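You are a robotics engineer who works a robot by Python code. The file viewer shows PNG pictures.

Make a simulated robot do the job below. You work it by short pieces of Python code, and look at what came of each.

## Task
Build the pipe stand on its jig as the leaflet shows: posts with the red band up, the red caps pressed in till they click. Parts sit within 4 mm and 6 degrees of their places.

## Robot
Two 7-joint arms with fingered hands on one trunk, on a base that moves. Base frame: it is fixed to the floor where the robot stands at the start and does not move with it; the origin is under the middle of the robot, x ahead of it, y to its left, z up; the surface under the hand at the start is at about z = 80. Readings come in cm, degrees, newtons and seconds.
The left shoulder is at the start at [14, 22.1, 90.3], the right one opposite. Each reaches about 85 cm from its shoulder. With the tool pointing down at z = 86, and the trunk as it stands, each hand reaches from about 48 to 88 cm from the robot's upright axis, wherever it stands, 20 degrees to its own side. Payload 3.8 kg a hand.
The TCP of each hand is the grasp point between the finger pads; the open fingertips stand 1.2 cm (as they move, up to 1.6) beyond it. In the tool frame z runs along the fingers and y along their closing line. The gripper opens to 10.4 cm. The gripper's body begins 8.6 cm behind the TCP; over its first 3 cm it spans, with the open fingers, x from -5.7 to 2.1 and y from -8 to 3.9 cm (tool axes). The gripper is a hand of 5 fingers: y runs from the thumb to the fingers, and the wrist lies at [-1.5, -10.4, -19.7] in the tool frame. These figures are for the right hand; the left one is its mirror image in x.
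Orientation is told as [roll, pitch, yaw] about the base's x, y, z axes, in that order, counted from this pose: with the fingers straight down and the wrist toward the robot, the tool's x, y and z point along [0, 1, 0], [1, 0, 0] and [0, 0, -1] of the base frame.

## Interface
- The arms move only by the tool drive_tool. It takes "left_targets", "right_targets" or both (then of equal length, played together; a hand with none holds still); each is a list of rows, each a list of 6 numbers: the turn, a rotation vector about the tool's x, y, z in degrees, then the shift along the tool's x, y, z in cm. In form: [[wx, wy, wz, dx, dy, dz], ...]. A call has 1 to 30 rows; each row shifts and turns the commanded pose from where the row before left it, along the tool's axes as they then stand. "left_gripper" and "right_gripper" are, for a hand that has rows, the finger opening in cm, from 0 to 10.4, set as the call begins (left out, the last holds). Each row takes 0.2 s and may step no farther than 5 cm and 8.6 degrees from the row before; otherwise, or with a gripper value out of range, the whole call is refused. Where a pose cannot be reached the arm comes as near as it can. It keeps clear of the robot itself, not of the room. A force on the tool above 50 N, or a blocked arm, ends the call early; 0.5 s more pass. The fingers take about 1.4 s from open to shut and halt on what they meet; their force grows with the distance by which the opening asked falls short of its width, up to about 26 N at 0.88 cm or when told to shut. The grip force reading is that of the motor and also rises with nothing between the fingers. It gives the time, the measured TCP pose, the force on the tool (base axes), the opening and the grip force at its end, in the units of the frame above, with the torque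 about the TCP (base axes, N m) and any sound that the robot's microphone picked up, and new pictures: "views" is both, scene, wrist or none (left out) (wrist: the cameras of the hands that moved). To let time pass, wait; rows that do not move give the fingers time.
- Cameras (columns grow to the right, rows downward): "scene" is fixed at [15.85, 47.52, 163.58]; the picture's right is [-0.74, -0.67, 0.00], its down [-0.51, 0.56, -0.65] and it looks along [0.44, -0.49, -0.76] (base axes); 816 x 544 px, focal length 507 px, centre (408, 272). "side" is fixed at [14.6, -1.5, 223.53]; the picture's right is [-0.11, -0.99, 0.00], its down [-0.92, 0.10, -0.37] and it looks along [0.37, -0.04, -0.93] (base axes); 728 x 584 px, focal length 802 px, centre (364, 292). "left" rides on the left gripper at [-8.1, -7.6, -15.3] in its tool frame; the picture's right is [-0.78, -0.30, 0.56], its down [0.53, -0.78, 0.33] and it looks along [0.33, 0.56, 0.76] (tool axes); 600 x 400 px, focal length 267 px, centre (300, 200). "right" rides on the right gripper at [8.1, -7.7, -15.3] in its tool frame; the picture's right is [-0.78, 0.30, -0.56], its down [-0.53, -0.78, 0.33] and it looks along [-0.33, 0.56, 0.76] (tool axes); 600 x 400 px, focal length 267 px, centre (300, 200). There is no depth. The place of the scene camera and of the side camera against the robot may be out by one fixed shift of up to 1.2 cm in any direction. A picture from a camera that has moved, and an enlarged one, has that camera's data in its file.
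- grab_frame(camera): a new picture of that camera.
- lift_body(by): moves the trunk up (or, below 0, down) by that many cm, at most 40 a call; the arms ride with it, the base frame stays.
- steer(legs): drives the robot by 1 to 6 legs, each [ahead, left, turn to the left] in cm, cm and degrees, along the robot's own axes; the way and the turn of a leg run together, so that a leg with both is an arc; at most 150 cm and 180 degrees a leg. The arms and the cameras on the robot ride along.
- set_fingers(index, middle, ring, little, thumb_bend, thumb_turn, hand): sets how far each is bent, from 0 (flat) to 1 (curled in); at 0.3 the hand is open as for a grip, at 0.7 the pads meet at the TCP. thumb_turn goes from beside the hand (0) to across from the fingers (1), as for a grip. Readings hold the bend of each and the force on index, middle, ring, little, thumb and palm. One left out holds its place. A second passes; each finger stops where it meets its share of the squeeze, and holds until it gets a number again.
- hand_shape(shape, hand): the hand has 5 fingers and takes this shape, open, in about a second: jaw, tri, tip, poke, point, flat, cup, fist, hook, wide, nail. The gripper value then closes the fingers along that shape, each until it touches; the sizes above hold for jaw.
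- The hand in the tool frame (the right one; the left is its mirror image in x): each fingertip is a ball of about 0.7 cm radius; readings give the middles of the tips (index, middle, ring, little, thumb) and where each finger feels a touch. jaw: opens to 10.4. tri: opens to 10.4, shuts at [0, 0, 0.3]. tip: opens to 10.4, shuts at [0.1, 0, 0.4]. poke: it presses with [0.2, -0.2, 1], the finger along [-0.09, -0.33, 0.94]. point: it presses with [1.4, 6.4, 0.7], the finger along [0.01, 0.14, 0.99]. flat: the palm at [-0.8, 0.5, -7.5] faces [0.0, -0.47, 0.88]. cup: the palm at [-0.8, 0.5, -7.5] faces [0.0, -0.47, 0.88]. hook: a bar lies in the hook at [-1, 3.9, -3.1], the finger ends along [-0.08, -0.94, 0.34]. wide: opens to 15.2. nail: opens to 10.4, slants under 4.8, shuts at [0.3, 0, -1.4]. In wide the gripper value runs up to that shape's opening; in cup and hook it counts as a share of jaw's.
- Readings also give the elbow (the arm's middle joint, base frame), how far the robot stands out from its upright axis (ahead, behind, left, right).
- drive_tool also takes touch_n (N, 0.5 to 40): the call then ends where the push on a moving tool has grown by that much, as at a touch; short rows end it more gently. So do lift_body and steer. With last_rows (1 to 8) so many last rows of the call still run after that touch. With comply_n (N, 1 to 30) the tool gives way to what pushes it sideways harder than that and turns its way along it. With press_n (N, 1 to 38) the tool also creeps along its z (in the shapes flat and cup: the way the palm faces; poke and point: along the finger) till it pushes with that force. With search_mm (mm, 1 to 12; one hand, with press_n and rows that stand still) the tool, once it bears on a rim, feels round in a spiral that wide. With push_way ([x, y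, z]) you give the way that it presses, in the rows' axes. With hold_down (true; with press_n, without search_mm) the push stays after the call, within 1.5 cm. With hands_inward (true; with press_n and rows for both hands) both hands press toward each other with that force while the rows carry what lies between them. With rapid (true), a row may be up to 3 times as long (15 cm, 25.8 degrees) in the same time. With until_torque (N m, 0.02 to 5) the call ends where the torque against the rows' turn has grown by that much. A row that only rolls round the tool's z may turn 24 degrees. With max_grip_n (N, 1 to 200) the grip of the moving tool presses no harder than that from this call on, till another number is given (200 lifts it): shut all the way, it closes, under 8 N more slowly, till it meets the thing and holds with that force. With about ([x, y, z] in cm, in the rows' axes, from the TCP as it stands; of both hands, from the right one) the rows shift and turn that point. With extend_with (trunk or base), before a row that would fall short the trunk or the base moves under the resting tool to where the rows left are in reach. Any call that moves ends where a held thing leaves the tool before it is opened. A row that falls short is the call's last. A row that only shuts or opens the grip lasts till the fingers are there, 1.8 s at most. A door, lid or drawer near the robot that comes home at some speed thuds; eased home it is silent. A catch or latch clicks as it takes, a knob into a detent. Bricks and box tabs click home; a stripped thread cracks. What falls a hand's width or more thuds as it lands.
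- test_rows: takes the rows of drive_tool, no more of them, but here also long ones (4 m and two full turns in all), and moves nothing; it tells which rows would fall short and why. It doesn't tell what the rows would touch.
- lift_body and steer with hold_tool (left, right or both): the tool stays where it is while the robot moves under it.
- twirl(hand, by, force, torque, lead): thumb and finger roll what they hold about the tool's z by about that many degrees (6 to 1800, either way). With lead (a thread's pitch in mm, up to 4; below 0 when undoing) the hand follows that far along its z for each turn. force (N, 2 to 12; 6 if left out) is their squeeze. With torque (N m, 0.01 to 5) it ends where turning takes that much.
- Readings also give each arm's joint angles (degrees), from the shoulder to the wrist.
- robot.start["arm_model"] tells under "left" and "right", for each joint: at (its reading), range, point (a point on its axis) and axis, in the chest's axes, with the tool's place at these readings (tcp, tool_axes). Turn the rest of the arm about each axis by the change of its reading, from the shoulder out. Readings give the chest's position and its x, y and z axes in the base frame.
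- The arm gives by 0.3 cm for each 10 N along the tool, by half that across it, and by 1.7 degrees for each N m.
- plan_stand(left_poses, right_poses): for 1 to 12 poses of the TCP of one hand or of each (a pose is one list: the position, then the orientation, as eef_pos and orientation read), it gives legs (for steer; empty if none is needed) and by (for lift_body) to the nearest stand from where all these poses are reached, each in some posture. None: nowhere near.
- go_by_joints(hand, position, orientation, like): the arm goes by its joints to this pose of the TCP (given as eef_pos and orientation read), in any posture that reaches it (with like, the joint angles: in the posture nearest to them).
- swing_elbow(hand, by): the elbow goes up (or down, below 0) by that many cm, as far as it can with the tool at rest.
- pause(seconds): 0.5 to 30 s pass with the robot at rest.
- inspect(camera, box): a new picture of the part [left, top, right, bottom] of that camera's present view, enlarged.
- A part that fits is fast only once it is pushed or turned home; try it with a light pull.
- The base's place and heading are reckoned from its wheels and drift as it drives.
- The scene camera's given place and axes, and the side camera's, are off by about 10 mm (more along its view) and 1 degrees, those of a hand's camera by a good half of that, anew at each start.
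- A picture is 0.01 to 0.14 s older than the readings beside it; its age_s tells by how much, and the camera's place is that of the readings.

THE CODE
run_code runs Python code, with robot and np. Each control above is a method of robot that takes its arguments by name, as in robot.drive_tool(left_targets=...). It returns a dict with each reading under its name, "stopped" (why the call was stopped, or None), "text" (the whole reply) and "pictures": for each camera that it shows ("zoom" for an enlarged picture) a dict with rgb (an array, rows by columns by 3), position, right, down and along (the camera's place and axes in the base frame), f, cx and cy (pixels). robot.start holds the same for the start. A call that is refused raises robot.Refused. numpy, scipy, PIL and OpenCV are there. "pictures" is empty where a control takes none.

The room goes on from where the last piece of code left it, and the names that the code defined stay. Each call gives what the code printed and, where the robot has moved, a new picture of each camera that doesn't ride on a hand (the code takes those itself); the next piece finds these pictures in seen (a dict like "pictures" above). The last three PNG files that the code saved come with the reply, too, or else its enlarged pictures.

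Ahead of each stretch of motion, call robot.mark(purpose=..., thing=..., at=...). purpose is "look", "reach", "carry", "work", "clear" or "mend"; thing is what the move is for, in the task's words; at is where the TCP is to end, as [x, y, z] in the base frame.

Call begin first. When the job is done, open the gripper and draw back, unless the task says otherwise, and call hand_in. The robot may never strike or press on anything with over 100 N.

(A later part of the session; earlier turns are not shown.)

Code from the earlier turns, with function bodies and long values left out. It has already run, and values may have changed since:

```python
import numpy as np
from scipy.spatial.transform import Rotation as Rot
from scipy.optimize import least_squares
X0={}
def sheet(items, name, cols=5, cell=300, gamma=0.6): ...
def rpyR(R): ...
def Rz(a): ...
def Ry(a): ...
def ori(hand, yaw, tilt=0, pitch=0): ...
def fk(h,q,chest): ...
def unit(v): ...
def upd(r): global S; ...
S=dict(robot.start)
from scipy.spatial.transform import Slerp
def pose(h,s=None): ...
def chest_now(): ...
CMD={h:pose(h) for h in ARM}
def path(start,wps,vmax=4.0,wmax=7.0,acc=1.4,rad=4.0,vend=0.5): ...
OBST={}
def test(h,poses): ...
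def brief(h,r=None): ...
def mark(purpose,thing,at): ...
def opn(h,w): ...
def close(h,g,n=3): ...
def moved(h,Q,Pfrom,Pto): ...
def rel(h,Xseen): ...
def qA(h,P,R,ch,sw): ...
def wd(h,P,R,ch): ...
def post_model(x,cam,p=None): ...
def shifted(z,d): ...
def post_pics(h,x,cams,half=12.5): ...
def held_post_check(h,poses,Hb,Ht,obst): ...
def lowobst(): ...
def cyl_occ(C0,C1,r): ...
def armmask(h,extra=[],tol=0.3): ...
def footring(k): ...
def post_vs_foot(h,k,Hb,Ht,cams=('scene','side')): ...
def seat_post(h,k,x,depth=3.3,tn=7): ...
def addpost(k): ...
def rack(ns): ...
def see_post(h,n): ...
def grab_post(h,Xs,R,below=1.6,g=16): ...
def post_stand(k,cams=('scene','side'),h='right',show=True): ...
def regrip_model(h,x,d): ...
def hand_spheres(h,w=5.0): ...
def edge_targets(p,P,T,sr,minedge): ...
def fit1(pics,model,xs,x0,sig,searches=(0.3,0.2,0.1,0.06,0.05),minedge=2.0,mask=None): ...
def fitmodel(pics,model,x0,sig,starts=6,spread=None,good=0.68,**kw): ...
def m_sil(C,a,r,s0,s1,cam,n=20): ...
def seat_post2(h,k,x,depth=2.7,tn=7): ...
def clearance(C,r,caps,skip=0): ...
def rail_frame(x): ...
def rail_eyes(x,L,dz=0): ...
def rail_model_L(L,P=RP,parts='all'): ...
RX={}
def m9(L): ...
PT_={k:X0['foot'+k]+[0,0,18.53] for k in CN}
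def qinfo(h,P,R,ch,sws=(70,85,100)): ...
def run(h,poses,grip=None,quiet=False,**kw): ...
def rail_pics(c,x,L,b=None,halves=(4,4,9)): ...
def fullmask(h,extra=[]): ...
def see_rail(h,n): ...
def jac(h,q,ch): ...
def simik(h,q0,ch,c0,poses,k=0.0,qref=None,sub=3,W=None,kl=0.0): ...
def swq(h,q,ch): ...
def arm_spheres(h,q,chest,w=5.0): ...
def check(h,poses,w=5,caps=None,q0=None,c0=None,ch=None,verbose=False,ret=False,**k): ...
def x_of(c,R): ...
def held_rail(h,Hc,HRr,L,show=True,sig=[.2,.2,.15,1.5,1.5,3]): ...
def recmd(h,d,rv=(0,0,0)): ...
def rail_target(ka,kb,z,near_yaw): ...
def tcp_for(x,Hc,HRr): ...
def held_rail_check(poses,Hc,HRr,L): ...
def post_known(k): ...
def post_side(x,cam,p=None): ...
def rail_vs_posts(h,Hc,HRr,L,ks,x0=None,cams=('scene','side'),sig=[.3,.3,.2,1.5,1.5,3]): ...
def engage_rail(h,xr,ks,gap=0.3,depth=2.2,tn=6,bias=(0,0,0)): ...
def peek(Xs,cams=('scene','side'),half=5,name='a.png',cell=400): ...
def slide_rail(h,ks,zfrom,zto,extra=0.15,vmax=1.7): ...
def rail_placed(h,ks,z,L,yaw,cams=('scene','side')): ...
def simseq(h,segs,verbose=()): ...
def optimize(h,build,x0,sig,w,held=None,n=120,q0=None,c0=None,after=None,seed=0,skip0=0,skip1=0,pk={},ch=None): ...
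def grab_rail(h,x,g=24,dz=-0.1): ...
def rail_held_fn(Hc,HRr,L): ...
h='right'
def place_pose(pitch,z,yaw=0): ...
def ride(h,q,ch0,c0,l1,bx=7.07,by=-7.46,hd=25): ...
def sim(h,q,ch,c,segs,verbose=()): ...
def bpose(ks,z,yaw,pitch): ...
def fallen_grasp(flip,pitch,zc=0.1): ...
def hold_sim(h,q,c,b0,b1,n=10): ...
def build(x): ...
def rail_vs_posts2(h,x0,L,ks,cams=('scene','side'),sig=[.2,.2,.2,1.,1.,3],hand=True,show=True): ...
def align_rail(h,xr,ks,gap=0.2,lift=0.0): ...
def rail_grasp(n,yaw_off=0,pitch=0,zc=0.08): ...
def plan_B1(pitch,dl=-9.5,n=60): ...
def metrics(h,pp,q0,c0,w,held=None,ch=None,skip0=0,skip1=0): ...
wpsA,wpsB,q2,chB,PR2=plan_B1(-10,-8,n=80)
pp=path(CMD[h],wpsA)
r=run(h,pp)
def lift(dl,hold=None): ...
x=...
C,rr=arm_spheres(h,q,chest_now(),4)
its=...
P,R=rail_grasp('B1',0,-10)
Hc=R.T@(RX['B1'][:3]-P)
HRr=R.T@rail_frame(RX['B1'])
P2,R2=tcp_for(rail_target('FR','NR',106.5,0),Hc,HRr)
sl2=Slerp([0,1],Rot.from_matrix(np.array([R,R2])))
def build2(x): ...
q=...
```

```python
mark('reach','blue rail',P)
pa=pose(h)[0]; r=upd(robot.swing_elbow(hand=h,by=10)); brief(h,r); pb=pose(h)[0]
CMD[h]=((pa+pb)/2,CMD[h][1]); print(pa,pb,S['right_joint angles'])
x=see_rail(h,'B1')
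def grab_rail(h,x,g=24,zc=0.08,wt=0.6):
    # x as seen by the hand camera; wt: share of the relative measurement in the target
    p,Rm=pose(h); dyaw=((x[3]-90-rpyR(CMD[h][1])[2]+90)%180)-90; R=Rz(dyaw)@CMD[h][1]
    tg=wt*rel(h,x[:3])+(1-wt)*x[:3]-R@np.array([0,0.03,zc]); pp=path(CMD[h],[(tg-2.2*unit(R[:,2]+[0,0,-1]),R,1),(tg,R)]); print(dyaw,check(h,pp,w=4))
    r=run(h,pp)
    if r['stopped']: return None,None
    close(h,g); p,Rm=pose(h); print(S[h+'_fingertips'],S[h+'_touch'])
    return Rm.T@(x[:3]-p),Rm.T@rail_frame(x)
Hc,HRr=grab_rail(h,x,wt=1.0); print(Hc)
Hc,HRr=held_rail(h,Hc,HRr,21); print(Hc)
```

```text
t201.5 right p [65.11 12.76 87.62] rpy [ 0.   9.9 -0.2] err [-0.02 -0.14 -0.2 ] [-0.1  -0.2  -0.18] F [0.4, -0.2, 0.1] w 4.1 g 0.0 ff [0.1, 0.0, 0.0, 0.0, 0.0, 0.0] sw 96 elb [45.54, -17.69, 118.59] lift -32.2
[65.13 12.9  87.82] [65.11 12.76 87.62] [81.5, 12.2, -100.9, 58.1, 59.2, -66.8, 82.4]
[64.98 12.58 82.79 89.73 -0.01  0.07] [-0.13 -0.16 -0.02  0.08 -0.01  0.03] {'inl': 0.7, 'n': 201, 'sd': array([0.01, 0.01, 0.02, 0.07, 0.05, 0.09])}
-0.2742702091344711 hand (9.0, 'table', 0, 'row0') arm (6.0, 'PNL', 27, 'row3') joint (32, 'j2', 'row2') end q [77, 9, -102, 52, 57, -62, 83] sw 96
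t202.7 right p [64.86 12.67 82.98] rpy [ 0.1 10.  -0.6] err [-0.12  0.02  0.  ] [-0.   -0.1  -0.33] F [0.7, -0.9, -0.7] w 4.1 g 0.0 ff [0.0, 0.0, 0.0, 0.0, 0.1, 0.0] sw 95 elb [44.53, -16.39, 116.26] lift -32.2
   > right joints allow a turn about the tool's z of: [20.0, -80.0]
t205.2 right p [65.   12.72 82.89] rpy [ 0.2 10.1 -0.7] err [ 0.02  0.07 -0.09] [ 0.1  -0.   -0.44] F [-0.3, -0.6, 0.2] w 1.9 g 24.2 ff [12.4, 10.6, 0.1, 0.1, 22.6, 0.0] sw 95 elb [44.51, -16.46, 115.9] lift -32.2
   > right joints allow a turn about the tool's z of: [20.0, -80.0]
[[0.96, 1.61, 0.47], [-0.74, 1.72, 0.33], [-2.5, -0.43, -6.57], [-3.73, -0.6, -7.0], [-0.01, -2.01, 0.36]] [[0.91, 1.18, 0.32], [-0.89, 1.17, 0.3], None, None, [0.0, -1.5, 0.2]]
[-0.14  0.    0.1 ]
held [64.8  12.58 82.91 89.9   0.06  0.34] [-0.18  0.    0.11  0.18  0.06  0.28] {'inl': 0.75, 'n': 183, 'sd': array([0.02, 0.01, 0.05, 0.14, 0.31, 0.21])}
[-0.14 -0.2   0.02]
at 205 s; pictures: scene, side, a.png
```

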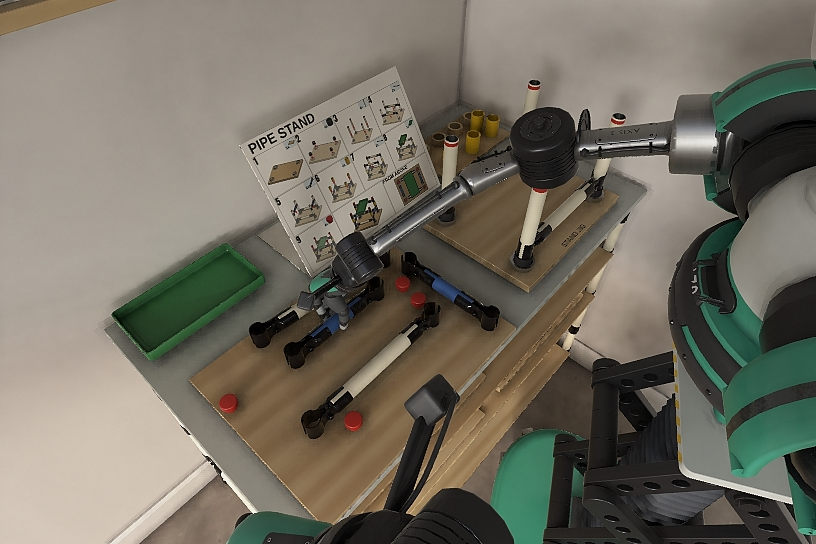

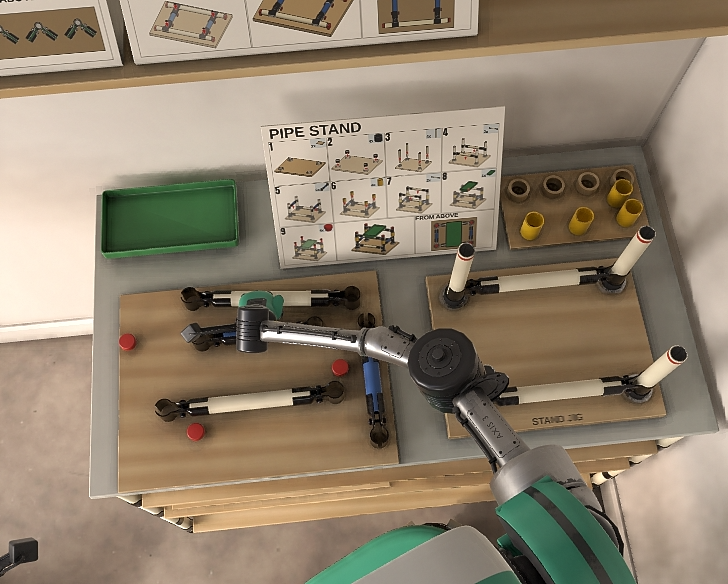

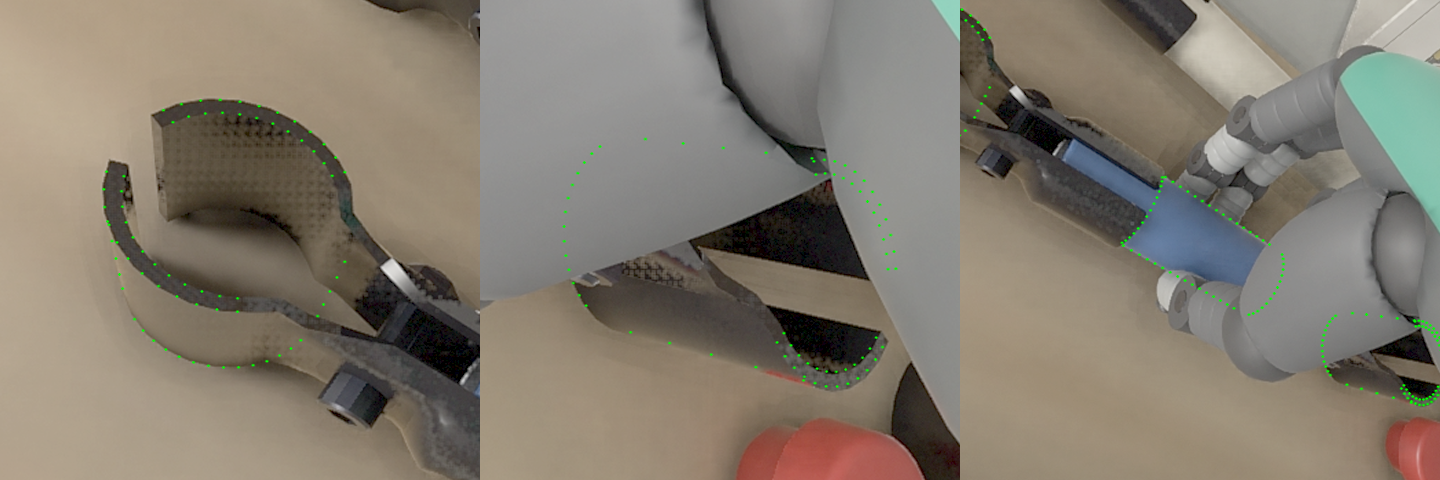

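```python
P,R=CMD[h]; P2,R2=tcp_for(rail_target('FR','NR',106.3,0),Hc,HRr); sl2=Slerp([0,1],Rot.from_matrix(np.array([R,R2])))
pk=dict(vmax=3.3,wmax=6,acc=0.9)
w2,q2=optimize(h,build2,[59,-25,107,30,1.,3,0.5,-4],[2,3,1.5,8,1,2,1,4],3,held=lambda pr: rail_held_fn(Hc,HRr,21)(pr)-0.3,after=[(P2-[0,0,15.4],R2)],skip1=3,n=90,pk=pk)
pp=path(CMD[h],w2,**pk); hc=held_rail_check(pp[:-3],Hc,HRr,21); t=test(h,pp); print(len(pp),check(h,pp,w=3),hc,t)
print(np.array([np.r_[p,rpyR(R_)] for p,R_ in pp]).round(1))
if hc[0]>1.5 and 'every row' in t:
    mark('carry','blue rail',P2); r=run(h,pp); print(S['right_touch'],S['right_width'])
    ks=('FR','NR'); p,Rm=pose(h); xr=rail_vs_posts2(h,x_of(p+Rm@Hc,Rm@HRr),21,ks,sig=[.3,.3,.2,1.5,1.5,3])
```

```text
from 10.4 [4.4, 6.0, 4.0, 1.9] to 9.9 [4.0, 6.0, 6.0, 2.2] [99.0, 3.8, 12.0, 99.0] len 99/100 [ 55.5 -31.2 103.1  35.5  -0.2   2.1   0.1  -0.1] q [ 100.  109.  -91.  104.   63. -105.  106.] sw 85
29 hand (4.0, 'PFL', 13, 'row13') arm (6.0, 'PNL', 27, 'row0') joint (5, 'j6', 'row25') end q [100, 109, -91, 104, 63, -105, 106] sw 84 (2.5, 'PFL', 17) every row is in reach
[[ 65.   12.7  84.    0.1  10.1  -0.3]
 [ 65.   12.6  85.9   0.1  10.1  -0.3]
 [ 64.7  11.4  88.3   0.1  10.1  -1.2]
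 [ 64.1   8.4  89.4   0.1  10.1  -3.4]
 [ 63.4   5.4  90.5   0.1  10.1  -5.6]
 [ 62.7   2.4  91.5   0.1  10.1  -7.8]
 [ 62.1  -0.6  92.6   0.1  10.  -10. ]
 [ 61.4  -3.7  93.6   0.1  10.  -12.2]
 [ 60.8  -6.7  94.6   0.1  10.  -14.5]
 [ 60.1  -9.7  95.7   0.1  10.  -16.7]
 [ 59.5 -12.7  96.7   0.1  10.  -18.9]
 [ 58.8 -15.7  97.8   0.1  10.  -21.1]
 [ 58.2 -18.7  98.8   0.1  10.  -23.3]
 [ 57.5 -21.8  99.8   0.1  10.  -25.5]
 [ 56.9 -24.8 100.9   0.1   9.9 -27.8]
 [ 56.3 -27.8 101.9   0.1   9.9 -30.8]
 [ 56.  -30.9 102.9   0.1   9.9 -35.1]
 [ 55.9 -33.9 103.8   0.1   9.9 -40.8]
 [ 56.  -36.3 104.5   0.1   9.9 -46.7]
 [ 56.2 -38.4 105.1   0.1   9.9 -52.6]
 [ 56.4 -40.5 105.7   0.1   9.8 -58.5]
 [ 56.6 -42.6 106.3   0.1   9.8 -64.4]
 [ 56.8 -44.7 106.9   0.1   9.8 -70.4]
 [ 57.  -46.9 107.5   0.1   9.8 -76.3]
 [ 57.2 -49.  108.1   0.1   9.8 -82.2]
 [ 57.4 -50.9 108.6   0.1   9.8 -87.5]
 [ 57.6 -52.7 108.1   0.1   9.8 -90.8]
 [ 57.7 -53.7 106.9   0.1   9.8 -91. ]
 [ 57.8 -54.2 106.3   0.1   9.8 -91. ]]
t211.6 right p [ 57.44 -54.2  106.01] rpy [  0.5   9.8 -91. ] err [-0.36  0.04 -0.27] [ 0.04 -0.35 -0.09] F [0.3, 0.2, -4.3] w 1.88 g 24.1 ff [13.0, 9.4, 0.0, 0.0, 21.7, 0.0] sw 85 elb [24.1, -55.35, 123.83] lift -32.2
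   > right joints allow a turn about the tool's z of: [30.0, -200.0]
[[0.89, 1.18, 0.37], [-0.95, 1.17, 0.22], None, None, [0.1, -1.51, 0.17]] 1.88
rail [ 57.46 -54.06 106.1   -1.68  -0.13  -1.04   0.05  -0.    -0.02   0.     0.02  -0.     0.03] 0.79
  eye bottom - top of FR [-0.17 -0.33  0.63] top [ 68.11 -54.08 103.45]
  eye bottom - top of NR [-0.26  0.15  0.69] top [ 47.22 -53.94 103.44]
at 212 s; pictures: scene, side, a.png
```

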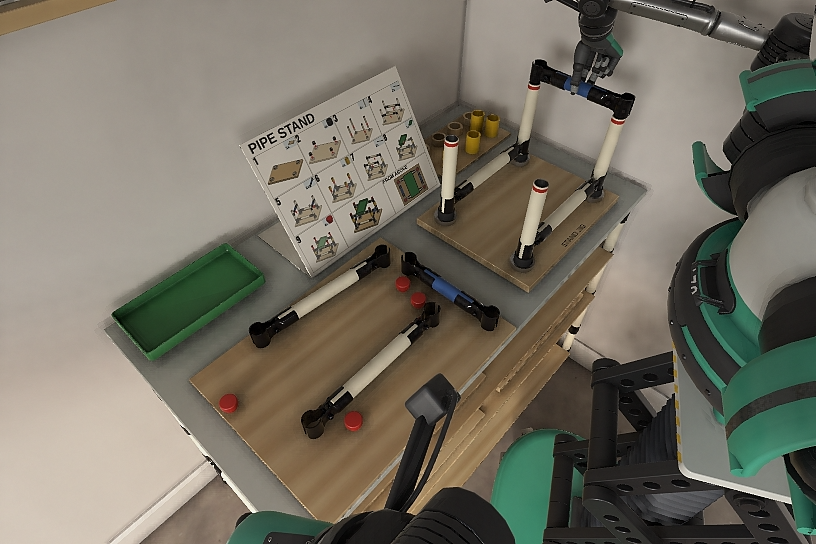

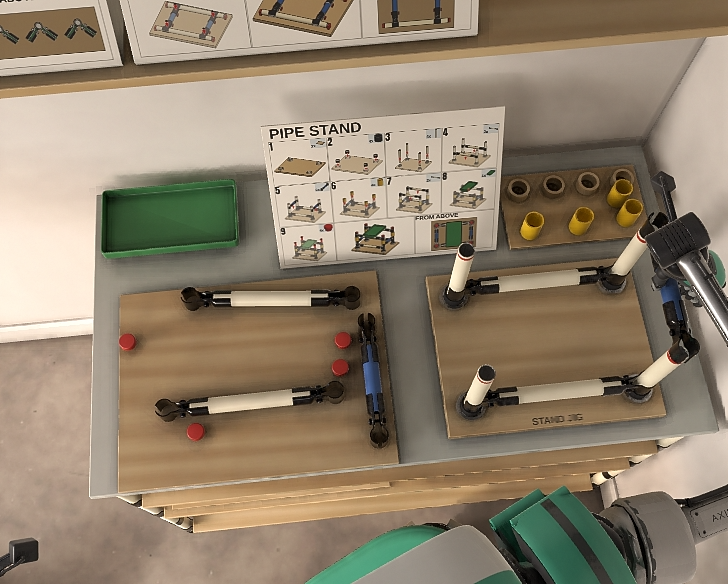

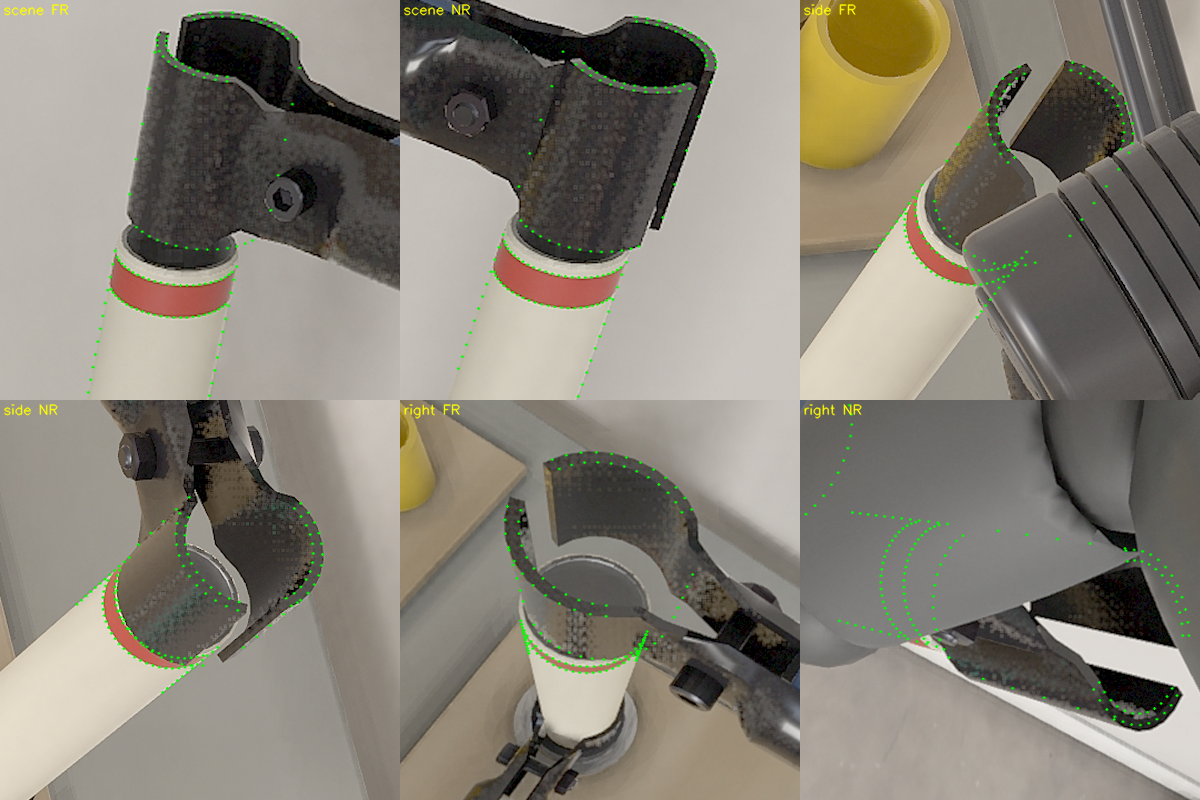

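```python
def align_rail(h,xr,ks,gap=0.25):
    xt=rail_target(ks[0],ks[1],103.43+2+gap,xr[3]); Q=rail_frame(xt)@rail_frame(xr).T
    p1,R1=moved(h,Q,xr[:3],xt[:3]); p0,R0_=CMD[h]; sl=Slerp([0,1],Rot.from_matrix(np.array([R0_,R1])))
    pp=[(p0+(p1-p0)*np.array([f,f,g]),sl([f]).as_matrix()[0]) for f,g in((0.6,0.4),(1,1))]
    mark('carry','rail',p1); return run(h,pp),xt
r,xt=align_rail(h,xr,ks,0.3)
xr=rail_vs_posts2(h,xt,21,ks)
```

```text
t212.5 right p [ 57.62 -54.26 105.7 ] rpy [  0.6  10.5 -90. ] err [-0.39 -0.08 -0.21] [-0.29 -0.31 -0.42] F [-0.5, 0.6, -3.4] w 1.88 g 23.6 ff [12.6, 10.5, 0.1, 0.1, 22.2, 0.0] sw 85 elb [24.1, -55.35, 123.83] lift -32.2
   > right joints allow a turn about the tool's z of: [30.0, -200.0]
rail [ 57.68 -54.08 105.77   1.07   0.41  -0.09   0.1   -0.1   -0.07  -0.     0.01   0.    -0.  ] 0.71
  eye bottom - top of FR [0.08 0.18 0.4 ] top [ 68.11 -54.07 103.45]
  eye bottom - top of NR [-0.02 -0.33  0.26] top [ 47.22 -53.94 103.44]
at 212 s; pictures: scene, side, a.png
```

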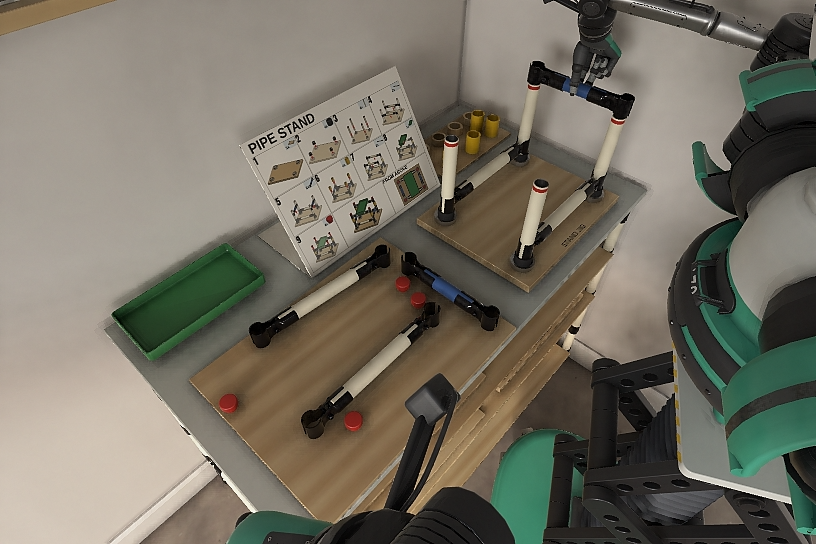

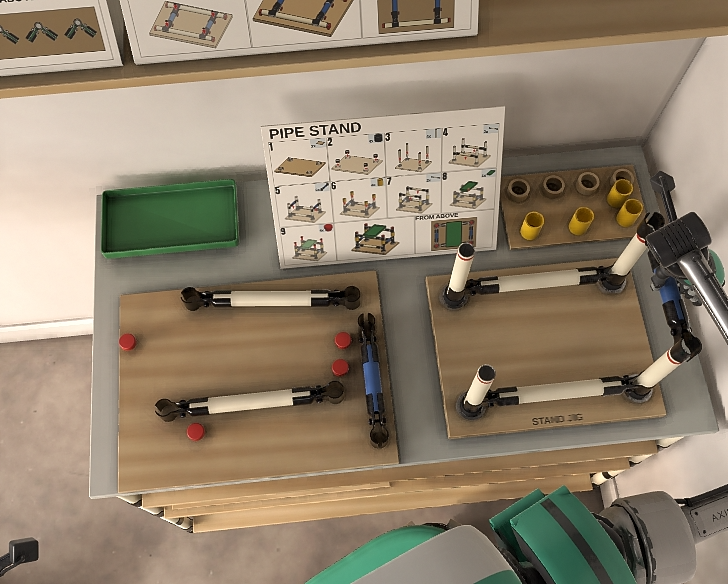

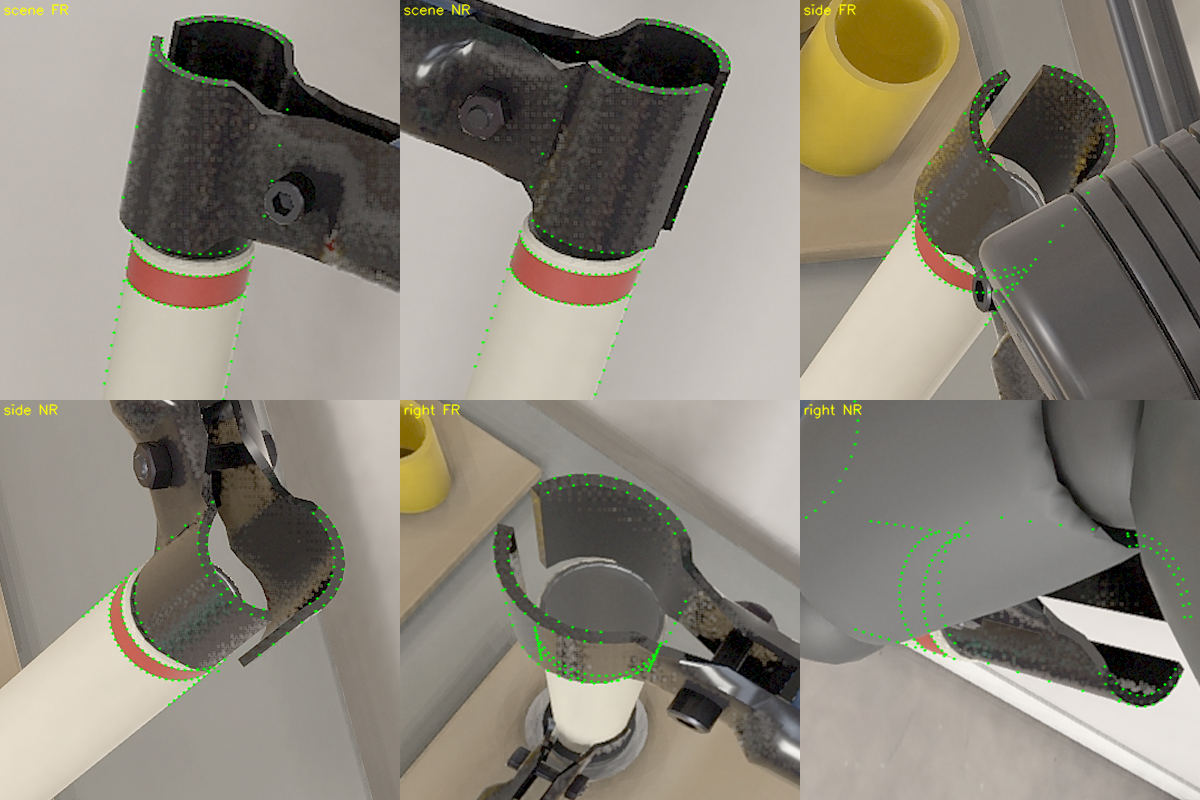

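```python
upd(robot.pause(seconds=0.7)); brief(h,S) if False else print(pose(h)[0],rpyR(pose(h)[1]),S['right_mean force'] if 'right_mean force' in S else '')
xr_b=rail_vs_posts2(h,xr,21,ks,show=False)
```

```text
[ 57.6  -54.25 105.71] [  0.6  10.5 -90. ] [0.26, 0.32, -3.7]
rail [ 57.65 -54.04 105.8    1.19   0.49  -0.1    0.08  -0.03  -0.01   0.    -0.     0.     0.  ] 0.74
  eye bottom - top of FR [0.05 0.24 0.44] top [ 68.11 -54.07 103.45]
  eye bottom - top of NR [-0.05 -0.32  0.27] top [ 47.22 -53.94 103.44]
at 213 s; pictures: scene, side, 732_zoom.png, 733_zoom.png, 734_zoom.png
```

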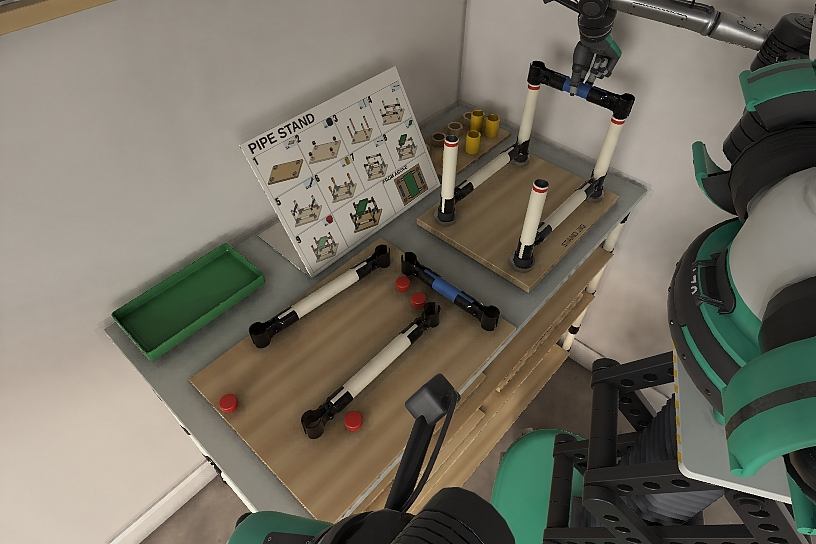

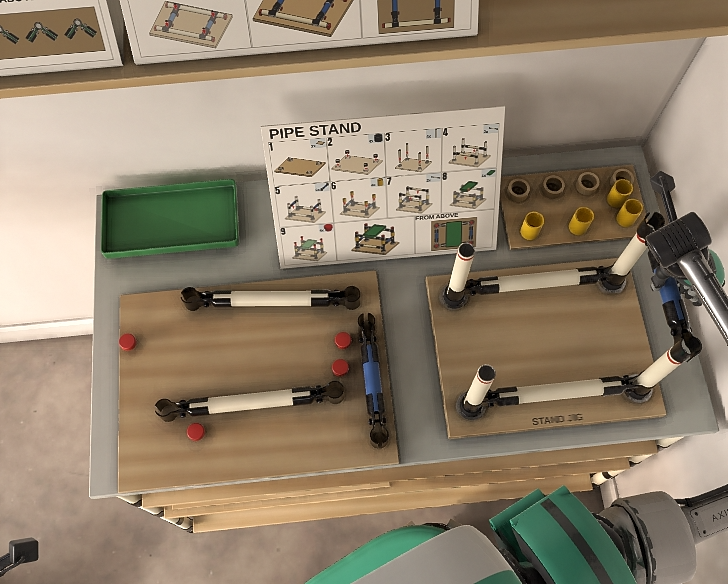

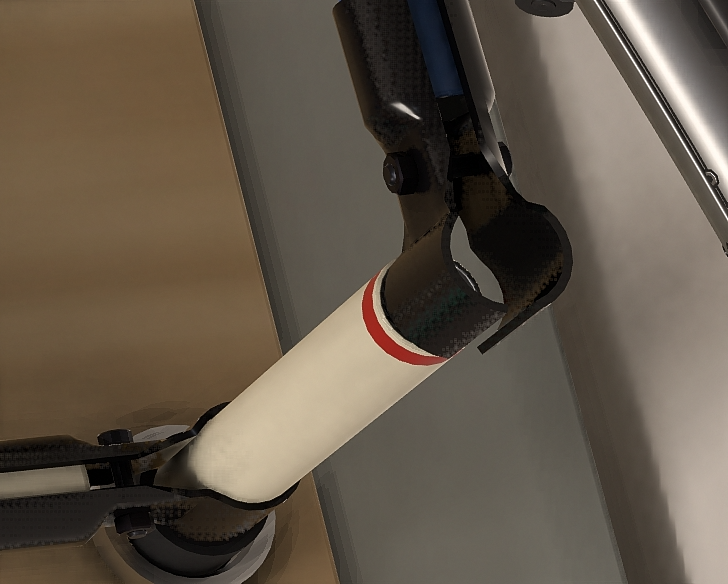

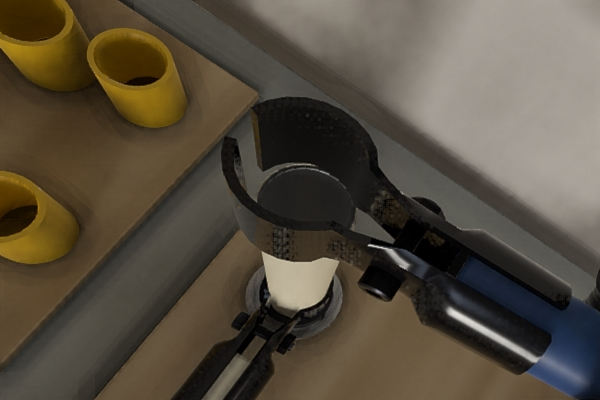

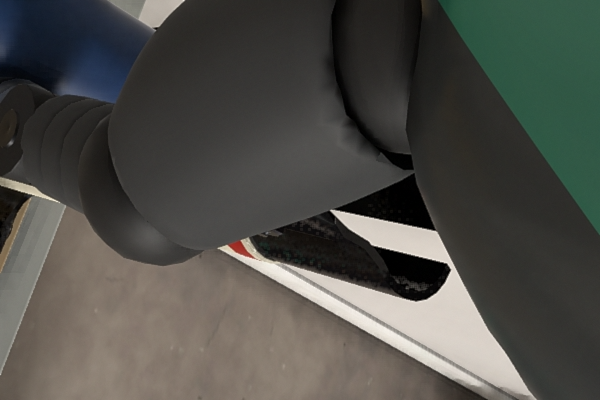

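```python
def align_rail(h,xr,ks,gap=0.25):
    xt=rail_target(ks[0],ks[1],103.43+2+gap,xr[3]); Q=rail_frame(xt)@rail_frame(xr).T
    p1,R1=moved(h,Q,xr[:3],xt[:3]); p0,R0_=CMD[h]; sl=Slerp([0,1],Rot.from_matrix(np.array([R0_,R1])))
    pp=[(p0+(p1-p0)*f,sl([f]).as_matrix()[0]) for f in(0.2,0.55,0.88,1)]
    mark('carry','rail',p1); return run(h,pp),xt
def eye_err(xr,L,ks):
    u=rail_frame(xr)[:,0]; out=[]
    for k in ks:
        e=min(rail_eyes(xr,L,-2),key=lambda e:np.linalg.norm(e-PT_[k])); out.append(e-PT_[k])
    return np.array(out)
def sink_rail(h,xr,ks,depth=2.2,tn=6,gain=0.7):
    xt=rail_target(ks[0],ks[1],xr[2],xr[3]); xt=xr+gain*(xt-xr); Q=rail_frame(xt)@rail_frame(xr).T
    p1,R1=moved(h,Q,xr[:3],xt[:3]); gap=xr[2]-105.43
    pp=[(p1,R1)]+[(p1-[0,0,dz],R1) for dz in np.linspace(0.2,depth+gap,7)]
    mark('carry','rail',pp[-1][0]); z0=pose(h)[0][2]; r=run(h,pp,touch_n=tn); dep=z0-gap-pose(h)[0][2]; print('eyes on the posts by',round(dep,2),S[h+'_ft_torque']); return r,dep
r,xt=align_rail(h,(xr+xr_b)/2,ks,0.25)
xr=rail_vs_posts2(h,xt,21,ks)
E=eye_err(xr,21,ks)
if np.abs(E[:,1]).max()<0.13 and abs(E[:,0].mean())<0.12:
    r,dep=sink_rail(h,xr,ks); peek([PT_[k] for k in ks],half=4.5,name='b.png')
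```

```text
t214.2 right p [ 57.67 -54.11 105.84] rpy [  0.2  11.  -91.1] err [-0.34  0.02  0.04] [ 0.11 -0.37  0.04] F [0.4, -0.9, -3.3] w 1.88 g 24.2 ff [12.5, 10.5, 0.0, 0.0, 22.1, 0.0] sw 85 elb [24.5, -55.26, 123.67] lift -32.2
   > right joints allow a turn about the tool's z of: [30.0, -200.0]
rail [ 57.64 -53.96 105.68   0.22   0.07   0.24  -0.03  -0.05  -0.03  -0.     0.    -0.     0.  ] 0.74
  eye bottom - top of FR [0.03 0.16 0.25] top [ 68.11 -54.07 103.45]
  eye bottom - top of NR [-0.08 -0.05  0.23] top [ 47.22 -53.94 103.44]
at 214 s; pictures: scene, side, a.png
```

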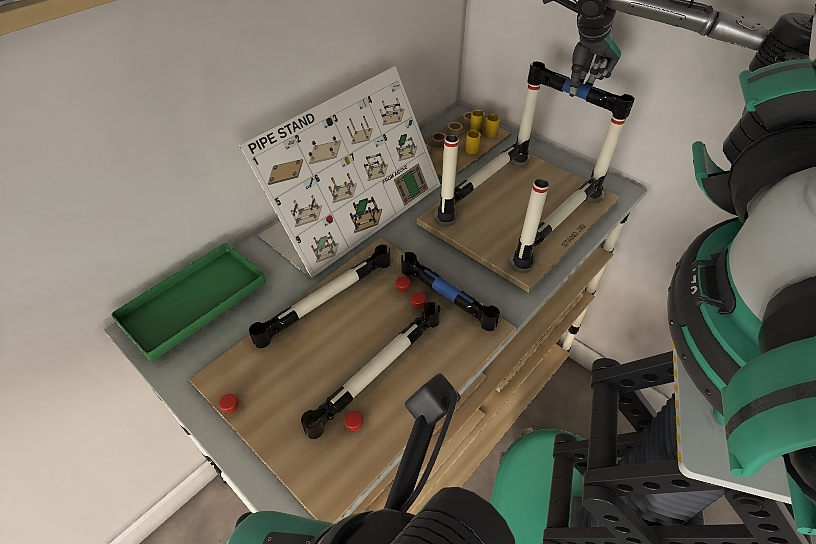

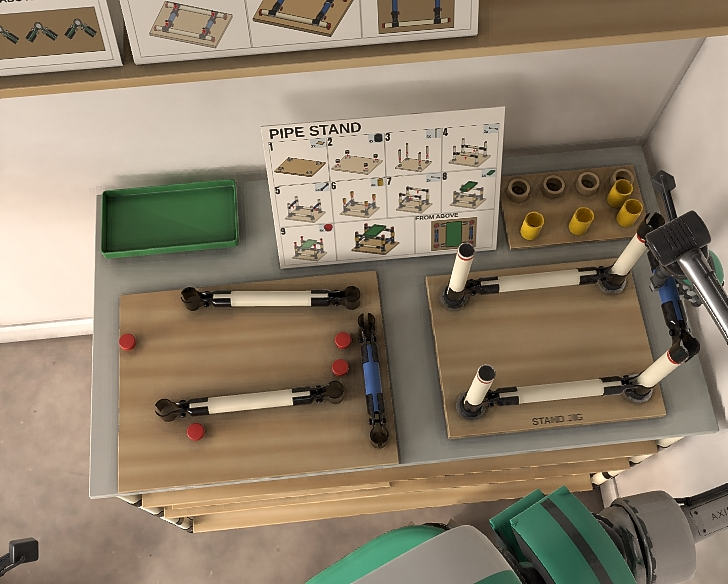

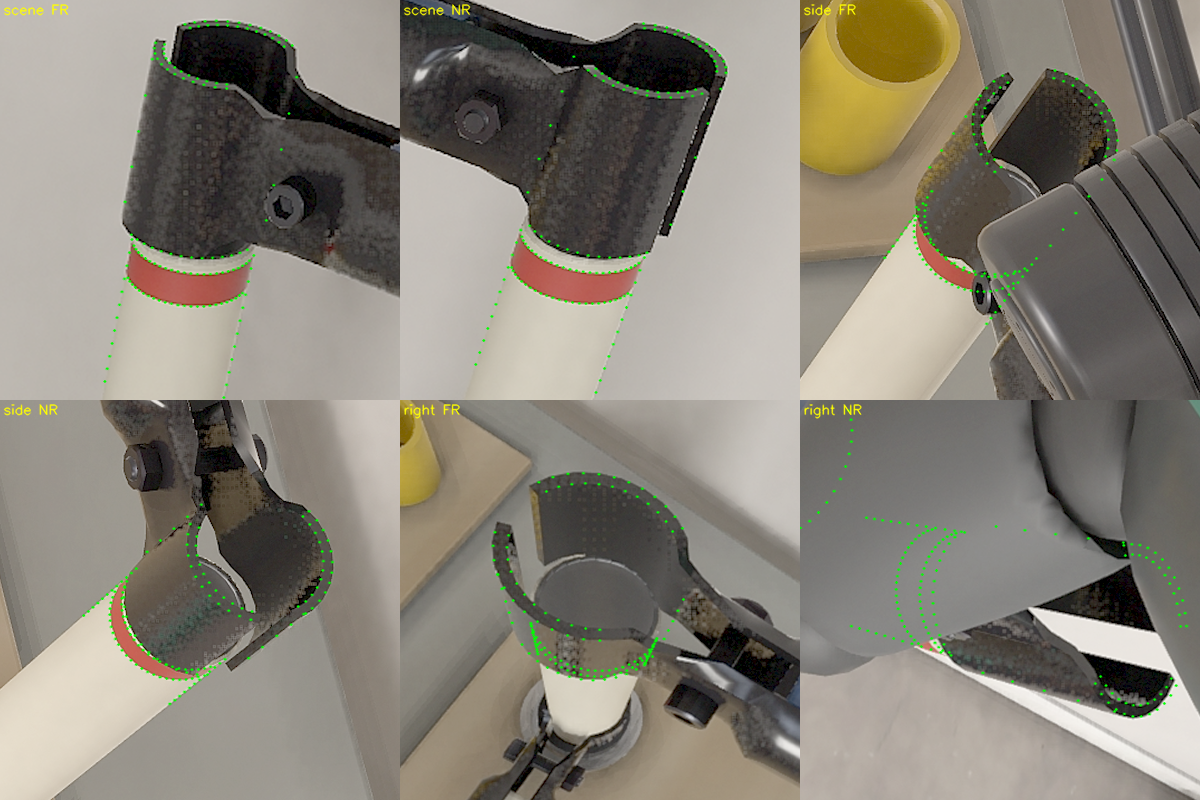

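```python
r,dep=sink_rail(h,xr,ks,gain=0.9); peek([PT_[k] for k in ks],half=4.5)
```

```text
t216.2 right p [ 57.76 -54.18 103.27] rpy [  0.1  10.9 -91.6] err [-0.27 -0.   -0.08] [ 0.22 -0.33  0.07] F [-0.4, 1.0, -3.0] w 1.88 g 24.2 ff [13.0, 9.8, 0.0, 0.0, 22.0, 0.1] sw 88 elb [24.25, -55.36, 123.8] lift -32.2
   > right joints allow a turn about the tool's z of: [40.0, -210.0]
eyes on the posts by 2.32 [-0.01, -0.01, 0.01]
at 216 s; pictures: scene, side, a.png
```

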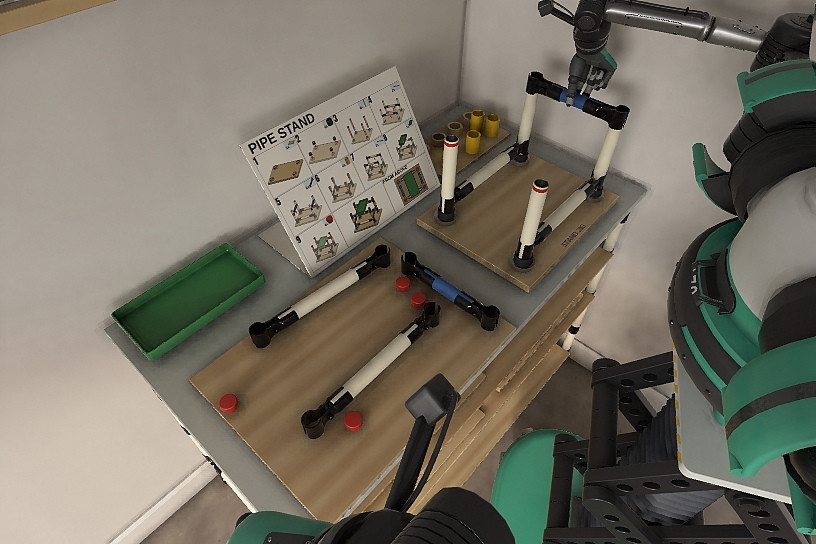

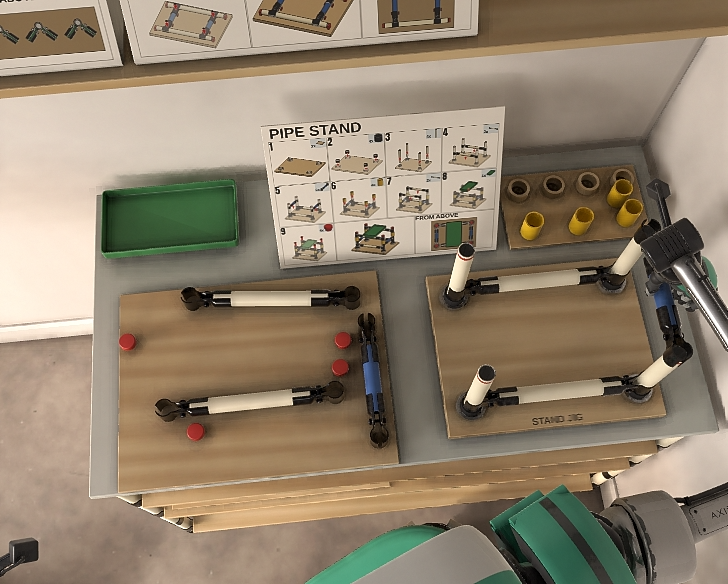

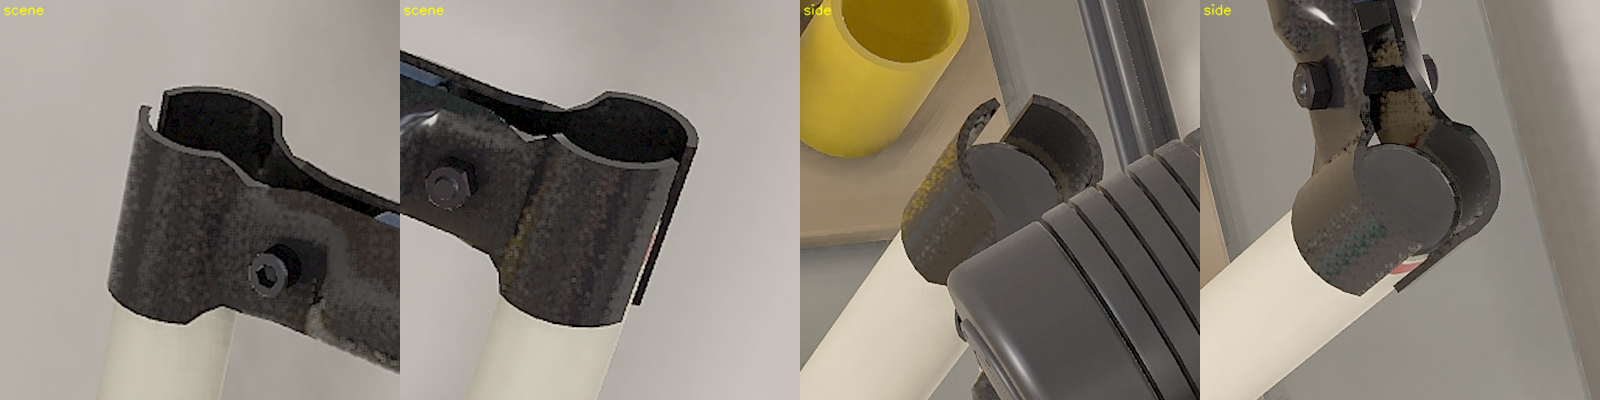

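```python
def slide_rail(h,ks,zfrom,zto,extra=0.12,vmax=1.6):
    f=(zfrom-zto)/18.5; d=(sum(X0['foot'+k]-PT_[k] for k in ks)/2*f*0.7)*[1,1,0]+[0,0,zto-zfrom-extra]
    p,R=CMD[h]; pp=path(CMD[h],[(p+d,R)],vmax=vmax,acc=0.6,vend=0.25); t=test(h,pp); print(check(h,pp,w=3),t)
    if 'every row' not in t: return None
    mark('carry','rail',p+d); return run(h,pp+[pp[-1]])
r=slide_rail(h,ks,103.23,90.9); xp=rail_placed(h,ks,90.9,21,0)
```

```text
hand (3.2, 'PNR', 19, 'row9') arm (3.5, 'PFR', 22, 'row9') joint (16, 'j6', 'row0') end q [93, 105, -111, 99, 62, -80, 117] sw 102 every row is in reach
t218.6 right p [ 57.64 -54.24  90.93] rpy [  0.1  10.9 -91.5] err [-0.41 -0.01  0.03] [ 0.22 -0.33  0.17] F [0.4, 1.3, -2.6] w 1.83 g 24.0 ff [11.9, 9.5, 0.1, 0.0, 21.4, 0.1] sw 103 elb [26.28, -55.02, 123.87] lift -32.2
   > right joints allow a turn about the tool's z of: [100.0, -70.0]
placed [ 57.71 -54.04  90.92  -0.49  -0.02  -0.06] off [ 0.    0.07  0.02 -0.14 -0.02 -0.06] 0.75
at 219 s; pictures: scene, side, a.png
```

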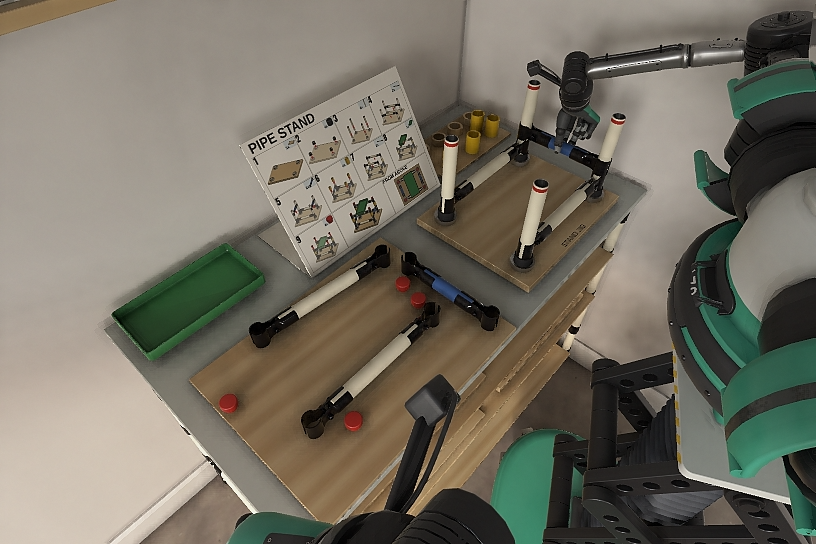

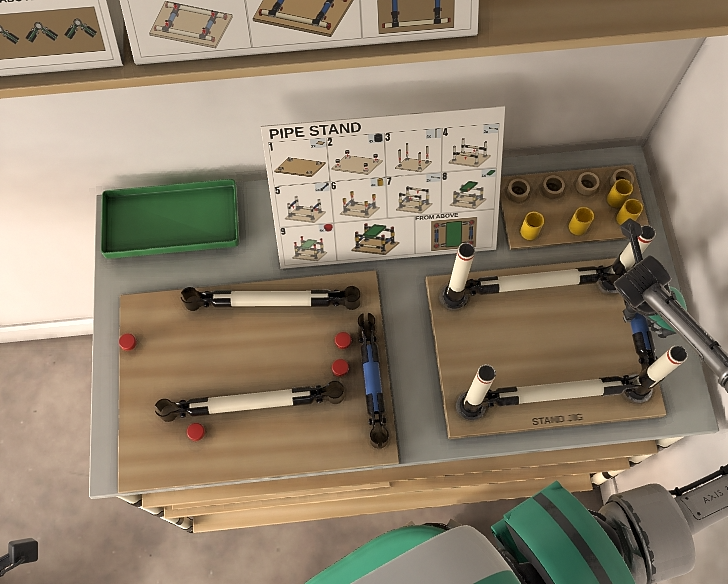

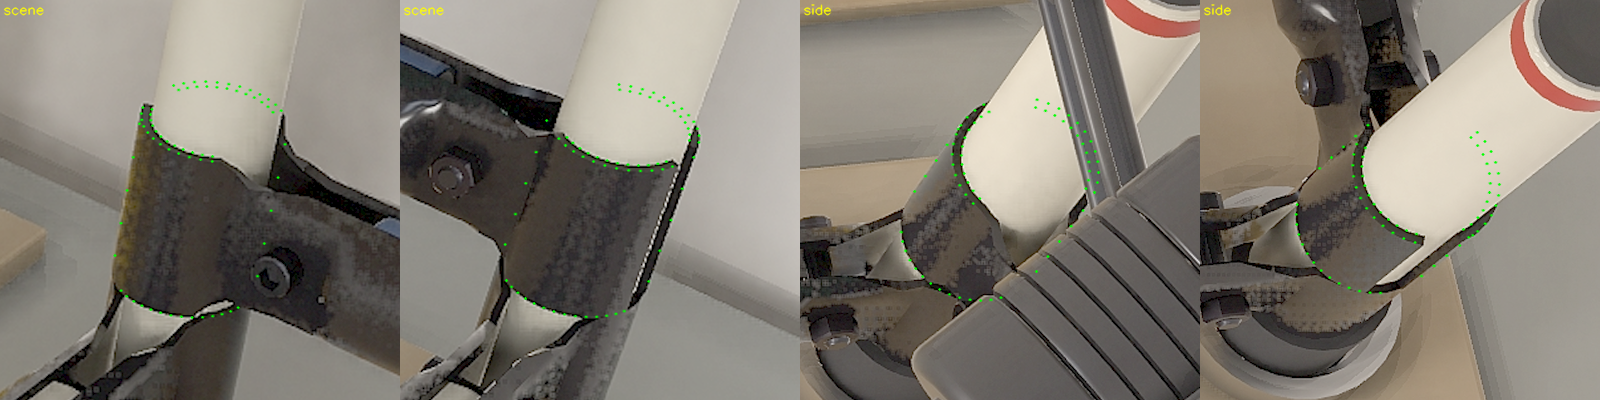

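```python
recmd(h,(-0.35,0,-0.08),(0.05,-0.2,-0.25))
LOG={'left':[],'right':[]}
_run2=run
def run(h,poses,grip=None,quiet=False,**kw):
    r=_run2(h,poses,grip,quiet,**kw)
    if r.get('stopped') or any(x in kw for x in('press_n','comply_n')): LOG[h]=[]
    LOG[h].append((CMD[h],pose(h))); return r
def recal(h,apply=True):
    # rigid offset between my bookkeeping of the commanded pose and the readings
    L=LOG[h][-10:]; c=CMD[h][0]
    def res(x):
        Q=Rot.from_rotvec(np.radians(x[3:])).as_matrix(); o=[]
        for (p,R),(pm,Rm) in L: o+=list((c+Q@(p-c)+x[:3]-pm)/0.12)+list(np.degrees(Rot.from_matrix(Q@R@Rm.T).as_rotvec())/0.25)
        return np.r_[o,x[:3]/0.3,x[3:]/0.4]
    x=least_squares(res,np.zeros(6)).x; print('recal',len(L),x)
    if apply:
        Q=Rot.from_rotvec(np.radians(x[3:])).as_matrix(); LOG[h]=[((c+Q@(p-c)+x[:3],Q@R),m) for (p,R),m in L]; CMD[h]=(c+x[:3],Q@CMD[h][1])
OBST['blueR']=(np.array([68.2,-54.1,90.9]),np.array([47.2,-54,90.9]),1.7)
p0,R0c=CMD[h]
def plan_B2(pitch,n=70,x0=[57,-45,104,15,57,-20,106,75,0,0]):
    P,R=rail_grasp('B2',180,pitch); hov=P+[0,0,4.5]; y0=rpyR(R0c)[2]; y1=rpyR(R)[2]
    Rm_=lambda f,dp: ori('right',y0+(y1-y0)*f/100,0,-11+(pitch+11)*f/100+dp)
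    def build(x):
        return [(p0-3.5*R0c[:,2],R0c,2),(np.array(x[0:3]),Rm_(x[3],x[8]),8),(np.array(x[4:7]),Rm_(x[7],x[9]),8),(hov+[0,0,3],R,2),(hov,R)]
    wps,q=optimize(h,build,x0,[2,3,2,8,2,3,2,8,5,5],4,n=n,skip0=3,after=[(P,R)],pk=dict(wmax=8))
    q,c=sim(h,q,chest_now(),(hov,R),[('in',[(P,R)],4)])
    Hc=R.T@(RX['B2'][:3]-P); HRr=R.T@rail_frame(RX['B2'])
    P2,R2=tcp_for(rail_target('FL','NL',106.3,0),Hc,HRr)
    sim(h,q,chest_now(),c,[('carry',[(P+[1.5,0,24],R2,8),(P2+[0,0,2.5],R2,2),(P2,R2)],3),('slide',[(P2-[0,0,15.4],R2)],3)])
    return wps
resB={pt:plan_B2(pt) for pt in (-12,-20)}
```

```text
from 11.0 [4.4, 4.6, 15.0, 99.0] to 10.2 [3.6, 4.6, 14.0, 99.0] [99.0, 4.1, 39.0, 99.0] len 102/110 [ 56.8 -38.9  96.    5.4  57.  -16.6  98.8  63.5  -0.1   2.1] q [  85.   61. -107.  106.   89.  -45.  -23.] sw 100
   in 4 hand (9.0, 'table', 0, 'row0') arm (4.1, 'PNL', 32, 'row3') joint (38, 'j4', 'row0') end q [80, 58, -108, 101, 88, -39, -24] sw 102
   carry 13 hand (7.6, 'PFL', 8, 'row12') arm (4.9, 'PNL', 32, 'row0') joint (32, 'j4', 'row6') end q [103, 89, -95, 109, 110, -77, -46] sw 87
   slide 7 hand (3.4, 'PFL', 19, 'row6') arm (3.9, 'PNL', 22, 'row6') joint (34, 'j4', 'row0') end q [90, 85, -107, 105, 105, -54, -54] sw 101
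from 11.0 [4.4, 4.6, 18.0, 99.0] to 10.3 [3.8, 4.6, 16.0, 99.0] [99.0, 5.3, 39.0, 99.0] len 103/110 [ 57.9 -36.6  97.7   3.7  56.9 -17.9  99.9  56.1   1.    3.5] q [  86.   56. -106.  104.   85.  -53.  -17.] sw 99
   in 4 hand (9.0, 'table', 0, 'row0') arm (5.3, 'PNL', 31, 'row3') joint (38, 'j3', 'row3') end q [81, 53, -108, 99, 83, -48, -18] sw 101
   carry 13 hand (7.5, 'PFL', 8, 'row12') arm (6.1, 'PNL', 31, 'row0') joint (30, 'j6', 'row10') end q [104, 84, -96, 110, 104, -82, -40] sw 87
   slide 7 hand (3.8, 'PFL', 19, 'row6') arm (3.2, 'PNL', 22, 'row6') joint (33, 'j4', 'row1') end q [91, 81, -107, 106, 97, -59, -44] sw 100
at 219 s; pictures: none, as the robot has not moved
```

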